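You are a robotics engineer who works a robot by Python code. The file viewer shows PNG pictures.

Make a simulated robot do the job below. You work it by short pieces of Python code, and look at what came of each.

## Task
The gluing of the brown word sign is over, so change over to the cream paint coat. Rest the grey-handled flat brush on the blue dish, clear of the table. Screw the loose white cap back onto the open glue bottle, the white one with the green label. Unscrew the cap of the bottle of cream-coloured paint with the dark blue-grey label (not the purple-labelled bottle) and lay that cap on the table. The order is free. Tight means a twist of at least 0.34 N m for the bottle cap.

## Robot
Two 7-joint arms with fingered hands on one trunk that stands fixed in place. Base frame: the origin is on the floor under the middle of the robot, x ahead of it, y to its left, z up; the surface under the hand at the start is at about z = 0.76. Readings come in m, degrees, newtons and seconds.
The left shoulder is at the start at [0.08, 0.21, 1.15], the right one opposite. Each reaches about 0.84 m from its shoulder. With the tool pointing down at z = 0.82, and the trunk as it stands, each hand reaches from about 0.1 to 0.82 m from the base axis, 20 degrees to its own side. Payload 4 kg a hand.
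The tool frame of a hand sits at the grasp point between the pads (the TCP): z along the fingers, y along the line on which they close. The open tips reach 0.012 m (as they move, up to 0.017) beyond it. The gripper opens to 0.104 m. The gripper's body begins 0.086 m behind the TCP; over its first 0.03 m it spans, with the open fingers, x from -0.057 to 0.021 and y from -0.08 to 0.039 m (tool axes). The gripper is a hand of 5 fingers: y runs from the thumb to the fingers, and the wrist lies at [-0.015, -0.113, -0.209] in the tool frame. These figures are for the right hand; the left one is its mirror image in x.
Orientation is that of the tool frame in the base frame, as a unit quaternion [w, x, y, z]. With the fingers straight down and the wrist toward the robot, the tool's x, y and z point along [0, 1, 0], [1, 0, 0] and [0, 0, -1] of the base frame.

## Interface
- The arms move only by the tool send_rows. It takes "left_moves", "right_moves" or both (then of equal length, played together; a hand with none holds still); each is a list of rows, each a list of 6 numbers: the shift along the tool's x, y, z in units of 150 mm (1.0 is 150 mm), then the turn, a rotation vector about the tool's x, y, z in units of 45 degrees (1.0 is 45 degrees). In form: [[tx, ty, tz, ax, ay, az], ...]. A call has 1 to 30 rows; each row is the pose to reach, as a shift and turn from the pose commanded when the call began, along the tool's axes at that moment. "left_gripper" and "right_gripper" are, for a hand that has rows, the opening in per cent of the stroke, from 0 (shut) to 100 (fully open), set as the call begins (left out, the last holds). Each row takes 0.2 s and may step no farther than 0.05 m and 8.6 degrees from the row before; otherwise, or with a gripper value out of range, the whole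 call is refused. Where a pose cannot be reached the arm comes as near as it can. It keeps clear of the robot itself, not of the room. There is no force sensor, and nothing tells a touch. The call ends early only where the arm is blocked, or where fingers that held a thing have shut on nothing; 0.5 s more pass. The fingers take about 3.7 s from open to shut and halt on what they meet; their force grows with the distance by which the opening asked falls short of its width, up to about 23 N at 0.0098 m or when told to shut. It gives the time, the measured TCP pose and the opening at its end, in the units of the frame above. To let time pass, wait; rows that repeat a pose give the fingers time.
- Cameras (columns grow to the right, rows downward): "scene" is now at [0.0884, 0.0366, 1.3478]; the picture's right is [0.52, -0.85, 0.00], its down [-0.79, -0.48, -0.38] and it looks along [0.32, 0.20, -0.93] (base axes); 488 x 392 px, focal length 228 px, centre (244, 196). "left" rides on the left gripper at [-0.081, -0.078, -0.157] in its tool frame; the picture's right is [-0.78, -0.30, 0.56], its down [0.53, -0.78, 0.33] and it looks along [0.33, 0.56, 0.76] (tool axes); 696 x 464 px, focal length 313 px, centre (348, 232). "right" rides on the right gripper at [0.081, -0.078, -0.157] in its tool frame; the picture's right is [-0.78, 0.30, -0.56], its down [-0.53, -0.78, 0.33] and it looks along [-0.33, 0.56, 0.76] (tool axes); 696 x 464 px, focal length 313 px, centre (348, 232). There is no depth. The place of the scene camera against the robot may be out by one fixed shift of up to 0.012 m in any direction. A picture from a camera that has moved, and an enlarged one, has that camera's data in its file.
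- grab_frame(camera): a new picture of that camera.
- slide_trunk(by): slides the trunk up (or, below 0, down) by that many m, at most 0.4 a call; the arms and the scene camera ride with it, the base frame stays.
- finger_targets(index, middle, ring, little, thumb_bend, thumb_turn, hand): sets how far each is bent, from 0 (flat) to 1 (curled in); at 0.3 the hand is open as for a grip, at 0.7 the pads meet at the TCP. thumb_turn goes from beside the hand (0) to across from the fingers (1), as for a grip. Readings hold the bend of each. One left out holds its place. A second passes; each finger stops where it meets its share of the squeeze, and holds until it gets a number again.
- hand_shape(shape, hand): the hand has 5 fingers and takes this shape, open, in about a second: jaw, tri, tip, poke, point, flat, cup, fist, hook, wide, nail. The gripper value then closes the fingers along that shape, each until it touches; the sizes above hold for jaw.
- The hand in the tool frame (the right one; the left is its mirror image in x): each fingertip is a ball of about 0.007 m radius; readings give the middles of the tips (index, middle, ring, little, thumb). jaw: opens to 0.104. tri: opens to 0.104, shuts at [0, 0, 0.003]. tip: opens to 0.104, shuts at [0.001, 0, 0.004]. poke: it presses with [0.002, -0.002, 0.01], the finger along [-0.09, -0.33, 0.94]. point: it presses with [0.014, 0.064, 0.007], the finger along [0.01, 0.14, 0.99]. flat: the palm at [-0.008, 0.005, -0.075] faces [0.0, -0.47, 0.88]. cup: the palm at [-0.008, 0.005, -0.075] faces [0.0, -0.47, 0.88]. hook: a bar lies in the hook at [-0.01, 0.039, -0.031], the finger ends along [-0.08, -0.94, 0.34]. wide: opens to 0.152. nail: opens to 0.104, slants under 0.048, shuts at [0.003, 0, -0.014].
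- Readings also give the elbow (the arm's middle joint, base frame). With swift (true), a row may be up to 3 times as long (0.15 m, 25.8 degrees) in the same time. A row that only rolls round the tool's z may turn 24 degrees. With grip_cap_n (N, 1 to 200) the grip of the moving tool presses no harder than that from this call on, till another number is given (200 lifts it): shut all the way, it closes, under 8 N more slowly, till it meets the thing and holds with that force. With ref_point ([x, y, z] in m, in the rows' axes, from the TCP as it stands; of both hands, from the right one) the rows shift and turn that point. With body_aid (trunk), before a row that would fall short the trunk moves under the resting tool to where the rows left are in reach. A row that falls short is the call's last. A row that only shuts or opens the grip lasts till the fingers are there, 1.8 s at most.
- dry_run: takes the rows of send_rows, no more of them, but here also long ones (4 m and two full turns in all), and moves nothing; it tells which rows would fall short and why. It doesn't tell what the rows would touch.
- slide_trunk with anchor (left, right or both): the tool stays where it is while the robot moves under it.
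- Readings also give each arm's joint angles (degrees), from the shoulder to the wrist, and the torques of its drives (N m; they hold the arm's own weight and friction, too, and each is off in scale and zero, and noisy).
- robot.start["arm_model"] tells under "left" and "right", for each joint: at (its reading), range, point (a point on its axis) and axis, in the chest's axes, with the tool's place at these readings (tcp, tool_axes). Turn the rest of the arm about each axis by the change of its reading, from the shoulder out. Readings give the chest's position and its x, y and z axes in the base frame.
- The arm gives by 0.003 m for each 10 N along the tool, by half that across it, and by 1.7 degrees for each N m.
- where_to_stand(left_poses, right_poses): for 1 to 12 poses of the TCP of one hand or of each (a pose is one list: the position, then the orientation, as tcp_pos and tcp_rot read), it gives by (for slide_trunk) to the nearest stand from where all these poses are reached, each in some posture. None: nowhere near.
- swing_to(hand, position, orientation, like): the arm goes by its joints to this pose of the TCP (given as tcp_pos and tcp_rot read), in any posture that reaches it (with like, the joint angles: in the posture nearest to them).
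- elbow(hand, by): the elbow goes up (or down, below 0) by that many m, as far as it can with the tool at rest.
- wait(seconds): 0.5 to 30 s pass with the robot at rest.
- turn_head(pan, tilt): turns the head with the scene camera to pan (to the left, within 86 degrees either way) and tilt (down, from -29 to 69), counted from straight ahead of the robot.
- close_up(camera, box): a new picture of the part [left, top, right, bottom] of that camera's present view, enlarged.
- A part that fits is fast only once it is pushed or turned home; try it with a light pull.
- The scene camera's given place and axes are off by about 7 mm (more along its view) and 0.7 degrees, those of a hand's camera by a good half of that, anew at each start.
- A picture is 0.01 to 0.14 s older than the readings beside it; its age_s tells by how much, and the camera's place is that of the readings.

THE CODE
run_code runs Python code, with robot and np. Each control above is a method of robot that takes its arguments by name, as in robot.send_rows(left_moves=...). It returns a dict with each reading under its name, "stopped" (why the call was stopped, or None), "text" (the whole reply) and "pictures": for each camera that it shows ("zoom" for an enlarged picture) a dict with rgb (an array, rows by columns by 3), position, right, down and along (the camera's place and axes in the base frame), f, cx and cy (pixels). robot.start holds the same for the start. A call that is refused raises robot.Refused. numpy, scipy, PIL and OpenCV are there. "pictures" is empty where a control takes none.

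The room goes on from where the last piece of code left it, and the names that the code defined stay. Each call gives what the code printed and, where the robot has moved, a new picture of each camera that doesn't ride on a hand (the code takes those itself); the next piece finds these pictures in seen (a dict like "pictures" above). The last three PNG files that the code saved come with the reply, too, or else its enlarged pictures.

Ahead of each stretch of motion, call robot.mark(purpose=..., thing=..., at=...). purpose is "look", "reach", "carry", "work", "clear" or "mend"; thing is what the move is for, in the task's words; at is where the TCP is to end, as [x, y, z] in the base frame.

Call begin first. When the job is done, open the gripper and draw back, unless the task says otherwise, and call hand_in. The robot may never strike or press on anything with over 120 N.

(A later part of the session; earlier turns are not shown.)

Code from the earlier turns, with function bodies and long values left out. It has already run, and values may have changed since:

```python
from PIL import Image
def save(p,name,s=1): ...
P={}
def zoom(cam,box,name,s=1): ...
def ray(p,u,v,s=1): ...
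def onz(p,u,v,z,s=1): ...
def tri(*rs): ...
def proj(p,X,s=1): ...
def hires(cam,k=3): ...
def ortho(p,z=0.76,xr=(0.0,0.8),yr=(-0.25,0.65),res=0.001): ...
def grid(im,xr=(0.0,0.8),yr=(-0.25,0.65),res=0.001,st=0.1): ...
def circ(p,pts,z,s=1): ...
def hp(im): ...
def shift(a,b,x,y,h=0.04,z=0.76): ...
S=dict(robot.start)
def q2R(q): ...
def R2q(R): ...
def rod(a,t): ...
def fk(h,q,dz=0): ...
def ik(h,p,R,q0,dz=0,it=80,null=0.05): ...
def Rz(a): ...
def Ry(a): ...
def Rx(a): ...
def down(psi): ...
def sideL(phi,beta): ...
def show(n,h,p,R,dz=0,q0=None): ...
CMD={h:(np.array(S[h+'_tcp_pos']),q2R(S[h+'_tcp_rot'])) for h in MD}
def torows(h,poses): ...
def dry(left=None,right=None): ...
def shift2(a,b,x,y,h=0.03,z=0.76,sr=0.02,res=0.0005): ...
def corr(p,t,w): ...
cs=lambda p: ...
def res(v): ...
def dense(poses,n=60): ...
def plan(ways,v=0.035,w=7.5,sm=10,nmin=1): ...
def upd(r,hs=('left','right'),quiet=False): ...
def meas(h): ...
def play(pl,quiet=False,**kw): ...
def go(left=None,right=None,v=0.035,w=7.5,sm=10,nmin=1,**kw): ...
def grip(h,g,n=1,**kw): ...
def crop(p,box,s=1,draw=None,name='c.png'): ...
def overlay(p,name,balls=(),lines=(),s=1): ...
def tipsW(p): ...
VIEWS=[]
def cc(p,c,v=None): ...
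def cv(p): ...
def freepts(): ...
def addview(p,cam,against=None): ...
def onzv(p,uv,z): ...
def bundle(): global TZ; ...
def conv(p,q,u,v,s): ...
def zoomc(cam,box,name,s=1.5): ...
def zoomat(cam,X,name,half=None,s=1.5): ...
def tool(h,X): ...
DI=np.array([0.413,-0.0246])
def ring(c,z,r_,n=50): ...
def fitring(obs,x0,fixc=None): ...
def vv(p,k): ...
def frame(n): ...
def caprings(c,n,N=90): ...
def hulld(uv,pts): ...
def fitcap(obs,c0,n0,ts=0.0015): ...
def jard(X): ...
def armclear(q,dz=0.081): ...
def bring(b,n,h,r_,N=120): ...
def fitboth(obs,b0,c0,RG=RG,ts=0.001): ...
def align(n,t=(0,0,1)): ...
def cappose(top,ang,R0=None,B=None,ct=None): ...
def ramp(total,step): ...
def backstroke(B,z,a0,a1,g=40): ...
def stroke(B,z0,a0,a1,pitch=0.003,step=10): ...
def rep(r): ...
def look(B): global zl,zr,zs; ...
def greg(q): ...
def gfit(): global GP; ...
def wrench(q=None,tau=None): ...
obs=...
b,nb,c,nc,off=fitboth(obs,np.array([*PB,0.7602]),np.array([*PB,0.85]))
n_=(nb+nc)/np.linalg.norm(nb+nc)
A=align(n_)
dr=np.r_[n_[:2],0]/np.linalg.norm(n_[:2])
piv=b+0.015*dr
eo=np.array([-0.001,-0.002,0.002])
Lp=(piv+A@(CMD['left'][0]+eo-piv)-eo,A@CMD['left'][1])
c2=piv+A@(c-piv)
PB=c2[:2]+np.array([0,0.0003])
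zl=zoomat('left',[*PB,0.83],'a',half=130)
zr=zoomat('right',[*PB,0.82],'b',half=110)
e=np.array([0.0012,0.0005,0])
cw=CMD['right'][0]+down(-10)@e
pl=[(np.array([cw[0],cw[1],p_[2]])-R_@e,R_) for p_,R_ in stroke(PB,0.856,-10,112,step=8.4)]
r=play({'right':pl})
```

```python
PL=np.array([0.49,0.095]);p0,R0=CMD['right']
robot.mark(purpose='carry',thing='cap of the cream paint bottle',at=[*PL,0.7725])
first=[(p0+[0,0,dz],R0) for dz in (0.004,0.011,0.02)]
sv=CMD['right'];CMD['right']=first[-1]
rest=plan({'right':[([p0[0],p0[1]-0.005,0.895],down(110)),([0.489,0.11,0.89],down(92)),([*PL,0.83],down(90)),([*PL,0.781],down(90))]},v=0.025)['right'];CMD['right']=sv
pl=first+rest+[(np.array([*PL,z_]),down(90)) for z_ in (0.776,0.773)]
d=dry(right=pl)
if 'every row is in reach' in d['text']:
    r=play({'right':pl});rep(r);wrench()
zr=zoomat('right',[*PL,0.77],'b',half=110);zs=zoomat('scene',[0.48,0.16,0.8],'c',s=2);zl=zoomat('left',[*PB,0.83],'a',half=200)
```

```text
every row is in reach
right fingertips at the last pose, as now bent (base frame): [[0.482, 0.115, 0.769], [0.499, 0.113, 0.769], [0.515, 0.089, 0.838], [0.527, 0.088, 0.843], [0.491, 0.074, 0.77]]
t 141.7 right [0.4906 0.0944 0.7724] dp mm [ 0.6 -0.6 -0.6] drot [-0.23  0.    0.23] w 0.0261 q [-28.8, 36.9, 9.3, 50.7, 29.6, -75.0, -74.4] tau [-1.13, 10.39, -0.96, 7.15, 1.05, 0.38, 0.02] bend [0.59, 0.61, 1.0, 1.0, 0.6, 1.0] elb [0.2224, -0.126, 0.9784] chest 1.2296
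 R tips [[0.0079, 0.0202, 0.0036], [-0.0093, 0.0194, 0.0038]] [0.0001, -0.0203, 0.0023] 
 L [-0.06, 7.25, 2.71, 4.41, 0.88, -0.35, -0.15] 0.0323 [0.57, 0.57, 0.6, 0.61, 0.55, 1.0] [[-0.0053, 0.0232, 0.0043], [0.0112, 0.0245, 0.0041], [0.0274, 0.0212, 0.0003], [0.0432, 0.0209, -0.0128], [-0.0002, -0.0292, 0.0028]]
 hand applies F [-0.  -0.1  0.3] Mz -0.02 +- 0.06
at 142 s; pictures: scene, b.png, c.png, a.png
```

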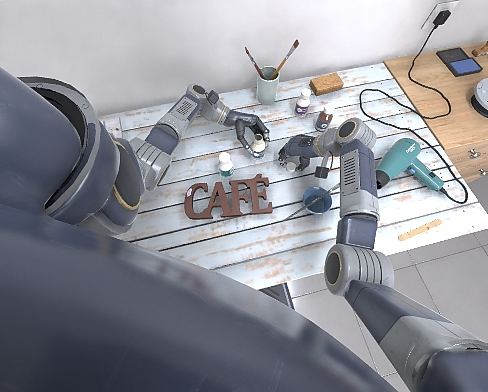

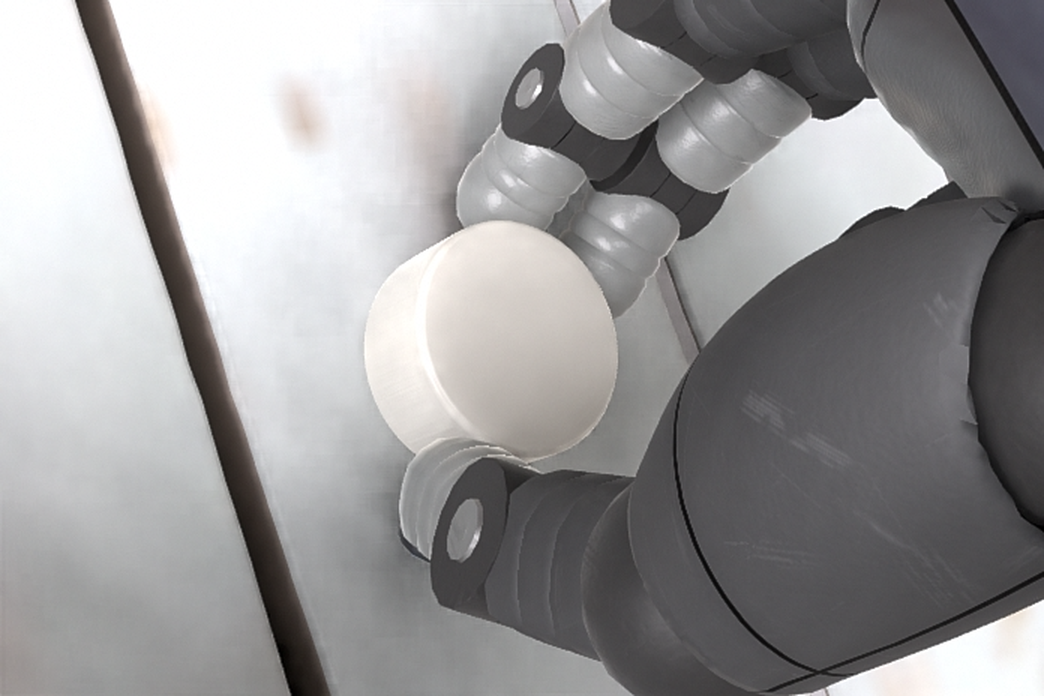

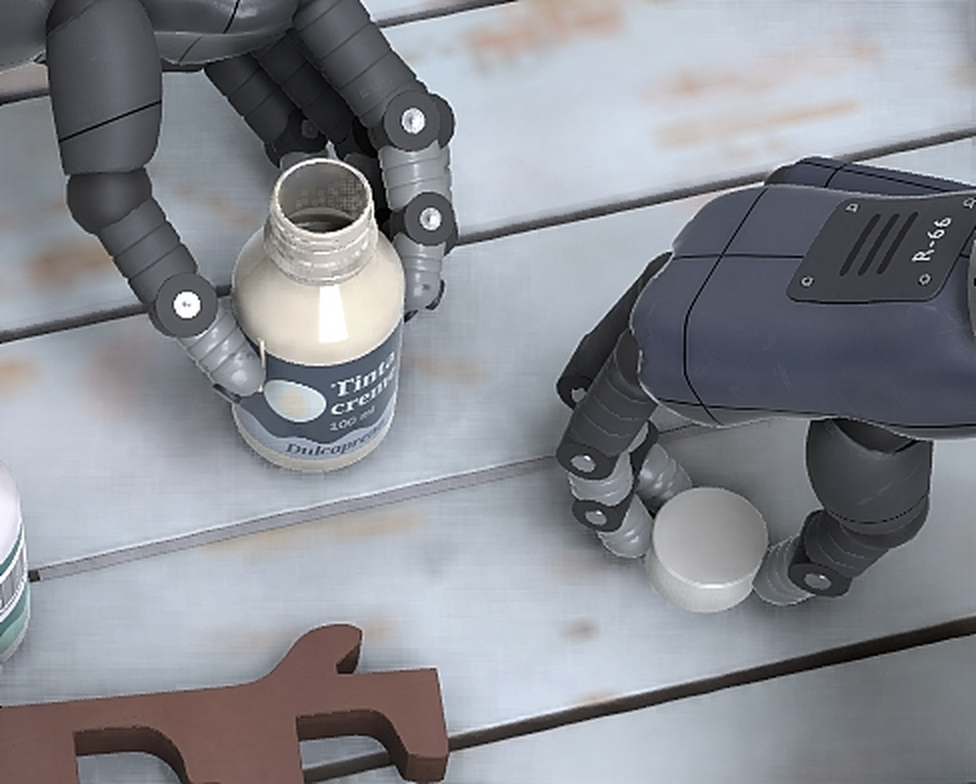

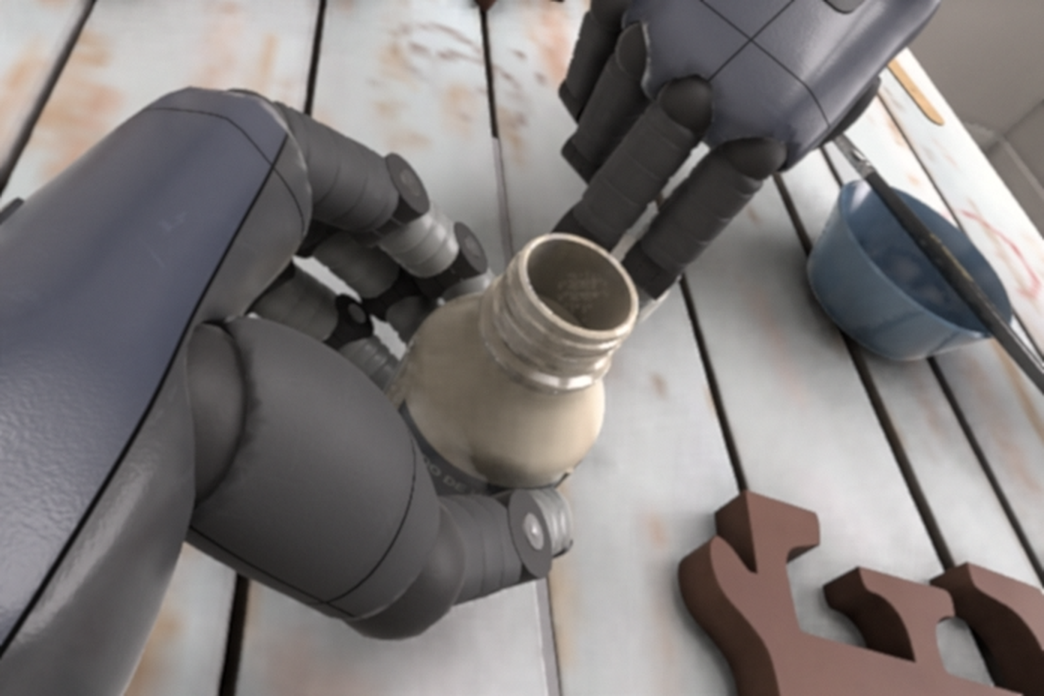

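```python
r=play({'right':[(np.array([*PL,0.7715]),down(90))]});wrench()
robot.mark(purpose='clear',thing='cream paint bottle and its cap',at=[0.47,0.03,0.96])
r=play({'left':[CMD['left']],'right':[CMD['right']]},left_gripper=70,right_gripper=46)
pL,RL=CMD['left']
ways=dict(left=[(pL-RL[:,2]*0.05,sideL(-114,30)),([0.49,0.30,0.88],sideL(-108,35)),([0.47,0.34,0.96],sideL(-100,42))],
          right=[([*PL,0.82],down(90)),([0.485,0.08,0.89],down(85)),([0.47,0.03,0.96],down(78))])
pl=plan(ways,v=0.025,sm=8)
d=dry(**pl)
print(tool('left',[*PB,0.805]),S['left_width'])
if 'every row is in reach' in d['text'] and S['left_width']>0.065:
    r=play(pl,left_gripper=85,right_gripper=70)
zs=zoomat('scene',[0.44,0.19,0.8],'a',half=52,s=2);zd=zoomat('scene',[*DI,0.8],'b',half=55,s=2)
P['rf']=robot.grab_frame(camera='right')['pictures']['right'];save(P['rf'],'c.png',1.5)
```

```text
t 142.3 right [0.4892 0.0942 0.7717] dp mm [-0.8 -0.8  0.2] drot [-0.23  0.    0.23] w 0.0261 q [-28.8, 36.8, 9.4, 50.6, 29.6, -74.9, -74.4] tau [-1.22, 10.39, -1.0, 6.34, 0.96, 0.41, -0.03] bend [0.59, 0.61, 1.0, 1.0, 0.6, 1.0] elb [0.2224, -0.126, 0.9784] chest 1.2297
 hand applies F [ 0.5  0.4 -1. ] Mz 0.05 +- 0.06
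t 144.0 left [0.4785 0.2115 0.8037] dp mm [-1.  -2.3  1.3] drot [-0.2  -0.02 -0.13] w 0.0725 q [45.4, 38.8, -43.9, 36.7, 93.4, -87.8, -41.7] tau [-0.52, 7.79, 2.66, 5.04, 1.09, -0.31, -0.18] bend [0.42, 0.42, 0.42, 0.43, 0.43, 0.99] elb [0.1943, 0.3458, 0.9863] chest 1.2297
t 144.0 right [0.4892 0.0943 0.7718] dp mm [-0.8 -0.7  0.3] drot [-0.11  0.    0.23] w 0.0487 q [-28.8, 36.8, 9.4, 50.6, 29.7, -74.9, -74.4] tau [-1.14, 10.08, -1.01, 6.26, 0.81, 0.28, 0.0] bend [0.51, 0.51, 0.96, 0.97, 0.51, 1.0] elb [0.2224, -0.126, 0.9784] chest 1.2297
every row is in reach
left fingertips at the last pose, as now bent (base frame): [[0.511, 0.323, 0.964], [0.513, 0.334, 0.951], [0.515, 0.347, 0.942], [0.519, 0.367, 0.94], [0.424, 0.343, 0.96]]
right fingertips at the last pose, as now bent (base frame): [[0.468, 0.062, 0.956], [0.485, 0.058, 0.956], [0.493, 0.017, 1.016], [0.503, 0.014, 1.023], [0.463, -0.002, 0.957]]
[-0.0004 -0.0018 -0.002 ] 0.0725
t 146.5 left [0.4696 0.3378 0.9619] dp mm [-0.4 -2.2  1.9] drot [0.01 0.12 0.09] w 0.088 q [70.1, 40.8, -41.0, 74.3, 83.7, -93.1, -12.0] tau [-0.58, 7.57, 3.85, 4.37, 1.13, 0.11, -0.24] bend [0.36, 0.36, 0.36, 0.36, 0.37, 0.98] elb [0.1321, 0.3886, 0.9979] chest 1.2298
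t 146.5 right [0.469  0.0273 0.9611] dp mm [-1.  -2.7  1.1] drot [-0.01 -0.11  0.18] w 0.0737 q [-25.3, 37.6, 10.4, 88.6, 26.8, -104.8, -50.3] tau [-1.21, 9.7, -1.44, 5.04, 0.82, 0.56, 0.05] bend [0.42, 0.42, 0.95, 0.96, 0.42, 0.99] elb [0.231, -0.1373, 0.9804] chest 1.2298
at 147 s; pictures: scene, a.png, b.png, c.png
```

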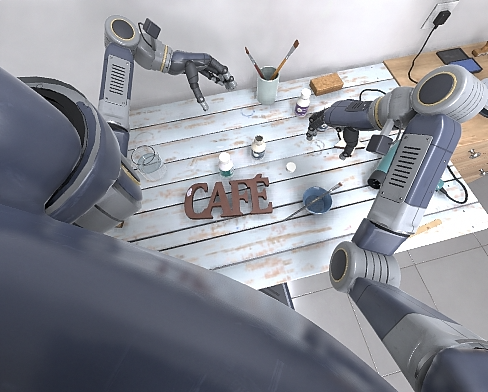

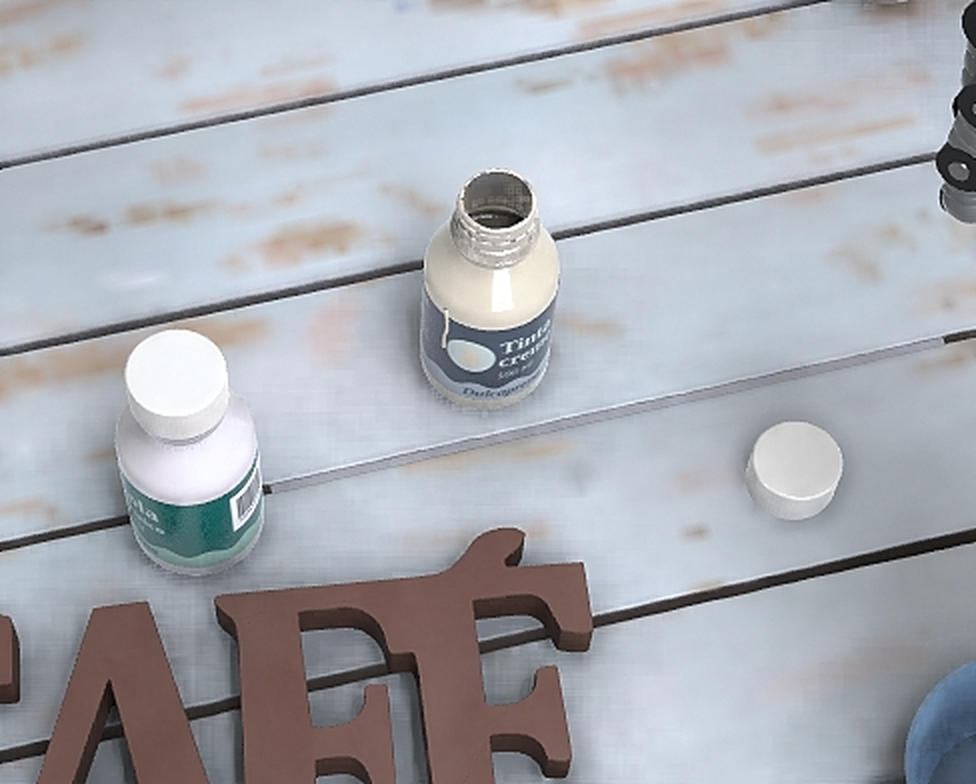

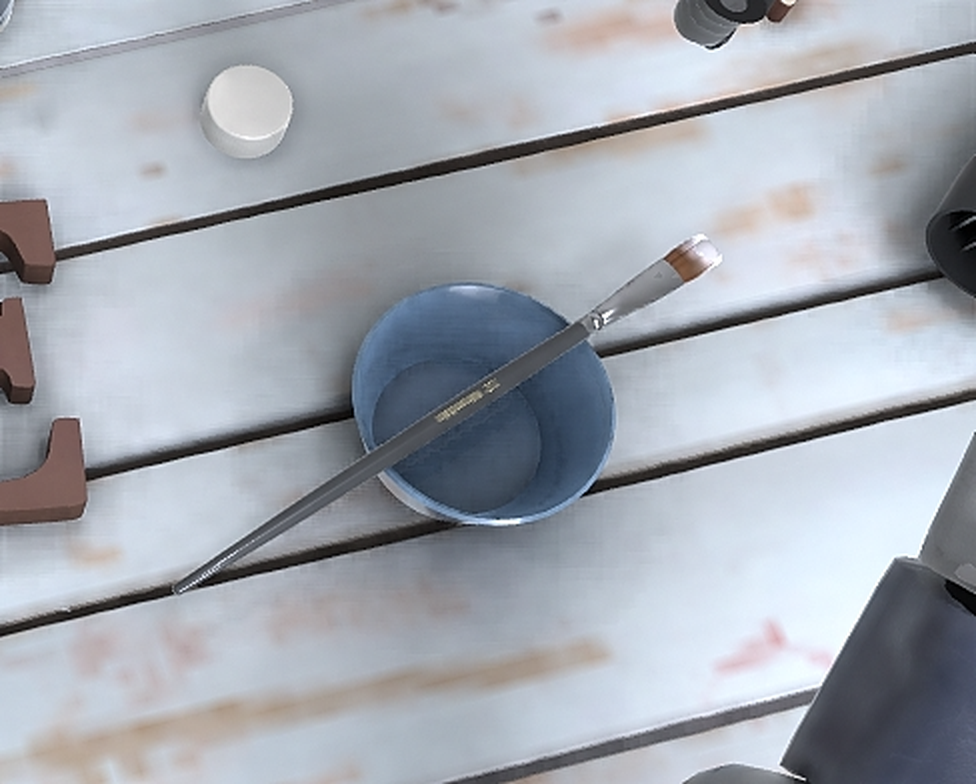

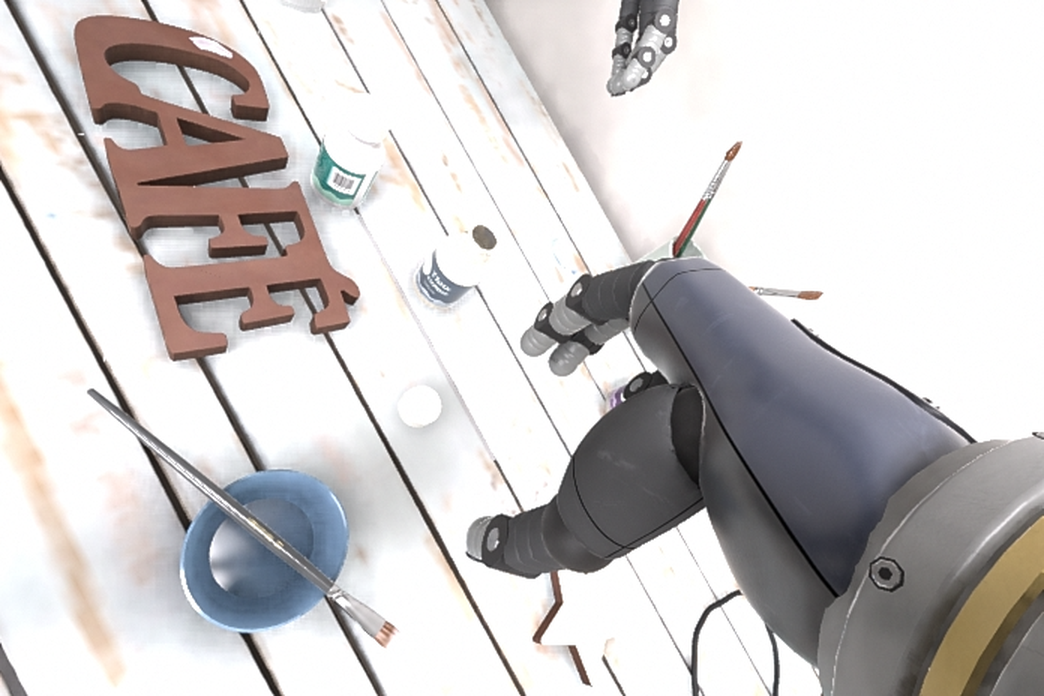

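```python
rf=cc(P['rf'],'right')
print('tail',tri(ray(zd,176,592,2),ray(rf,89,391,1.5)),'tip',tri(ray(zd,714,245,2),ray(rf,391,638,1.5)))
HF=hires('scene',3)
a=cv(VIEWS[3])['rgb'];b_=HF['rgb']
Image.fromarray(np.concatenate([a[90:800,330:1400],b_[90:800,330:1400]],0)).save('cmp.png')
```

```text
tail (array([0.3006, 0.032 , 0.7996]), [0.0001, 0.0001]) tip (array([ 0.4826, -0.0615,  0.8293]), [0.0011, 0.0011])
at 147 s; pictures: cmp.png
```

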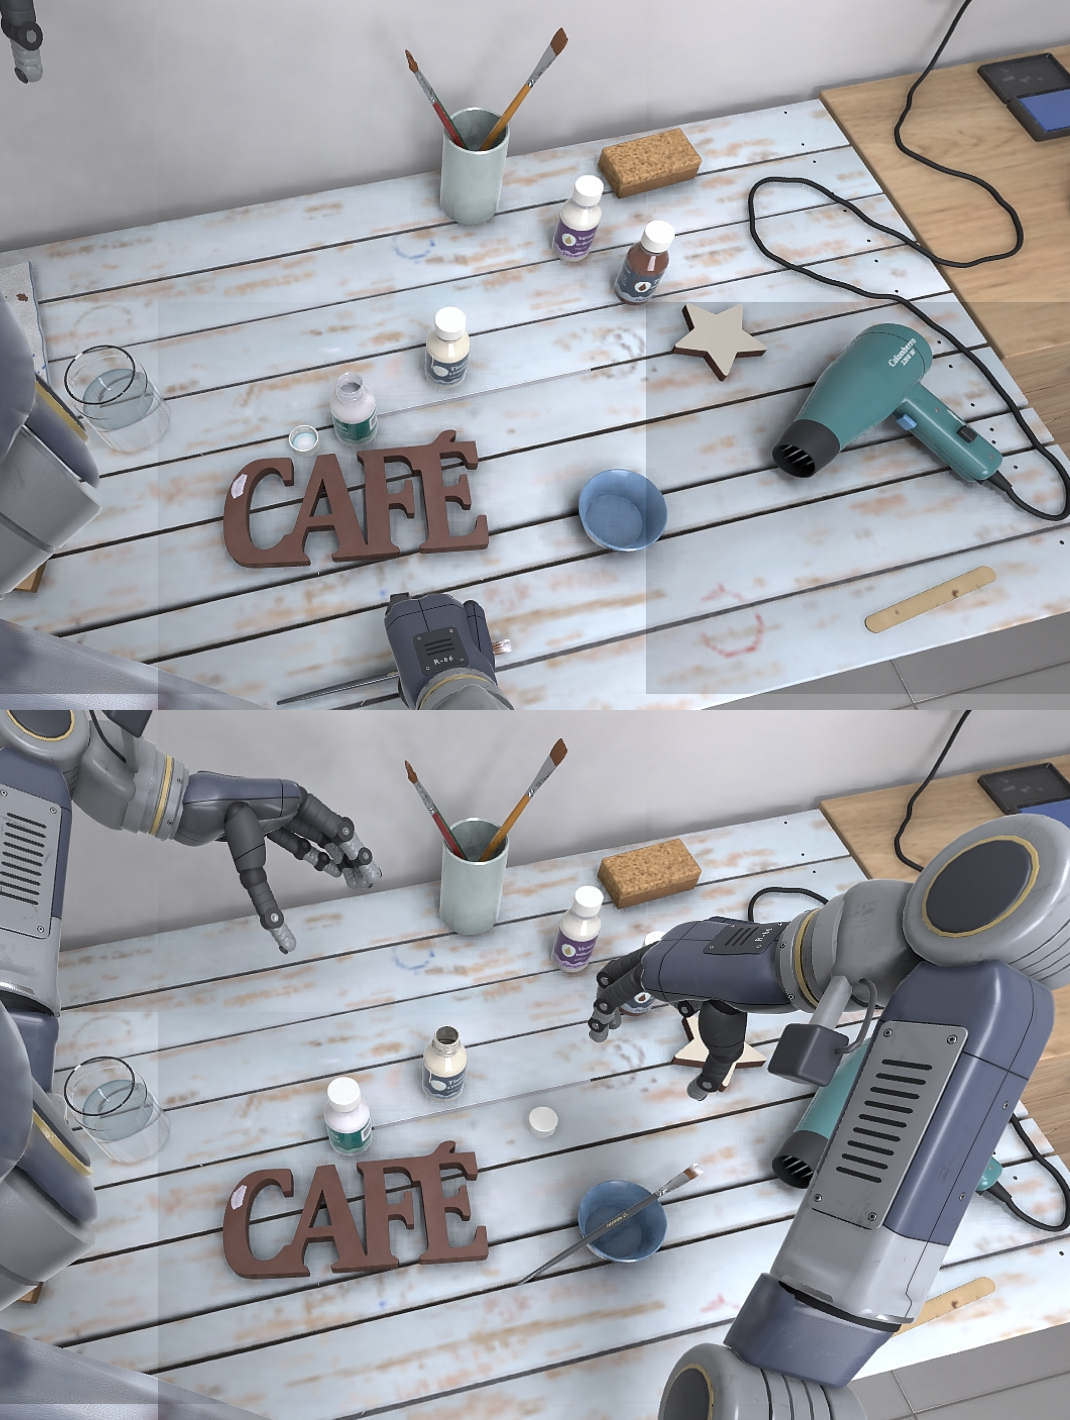

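Request:
hand_in()

```text
Handed in.
```

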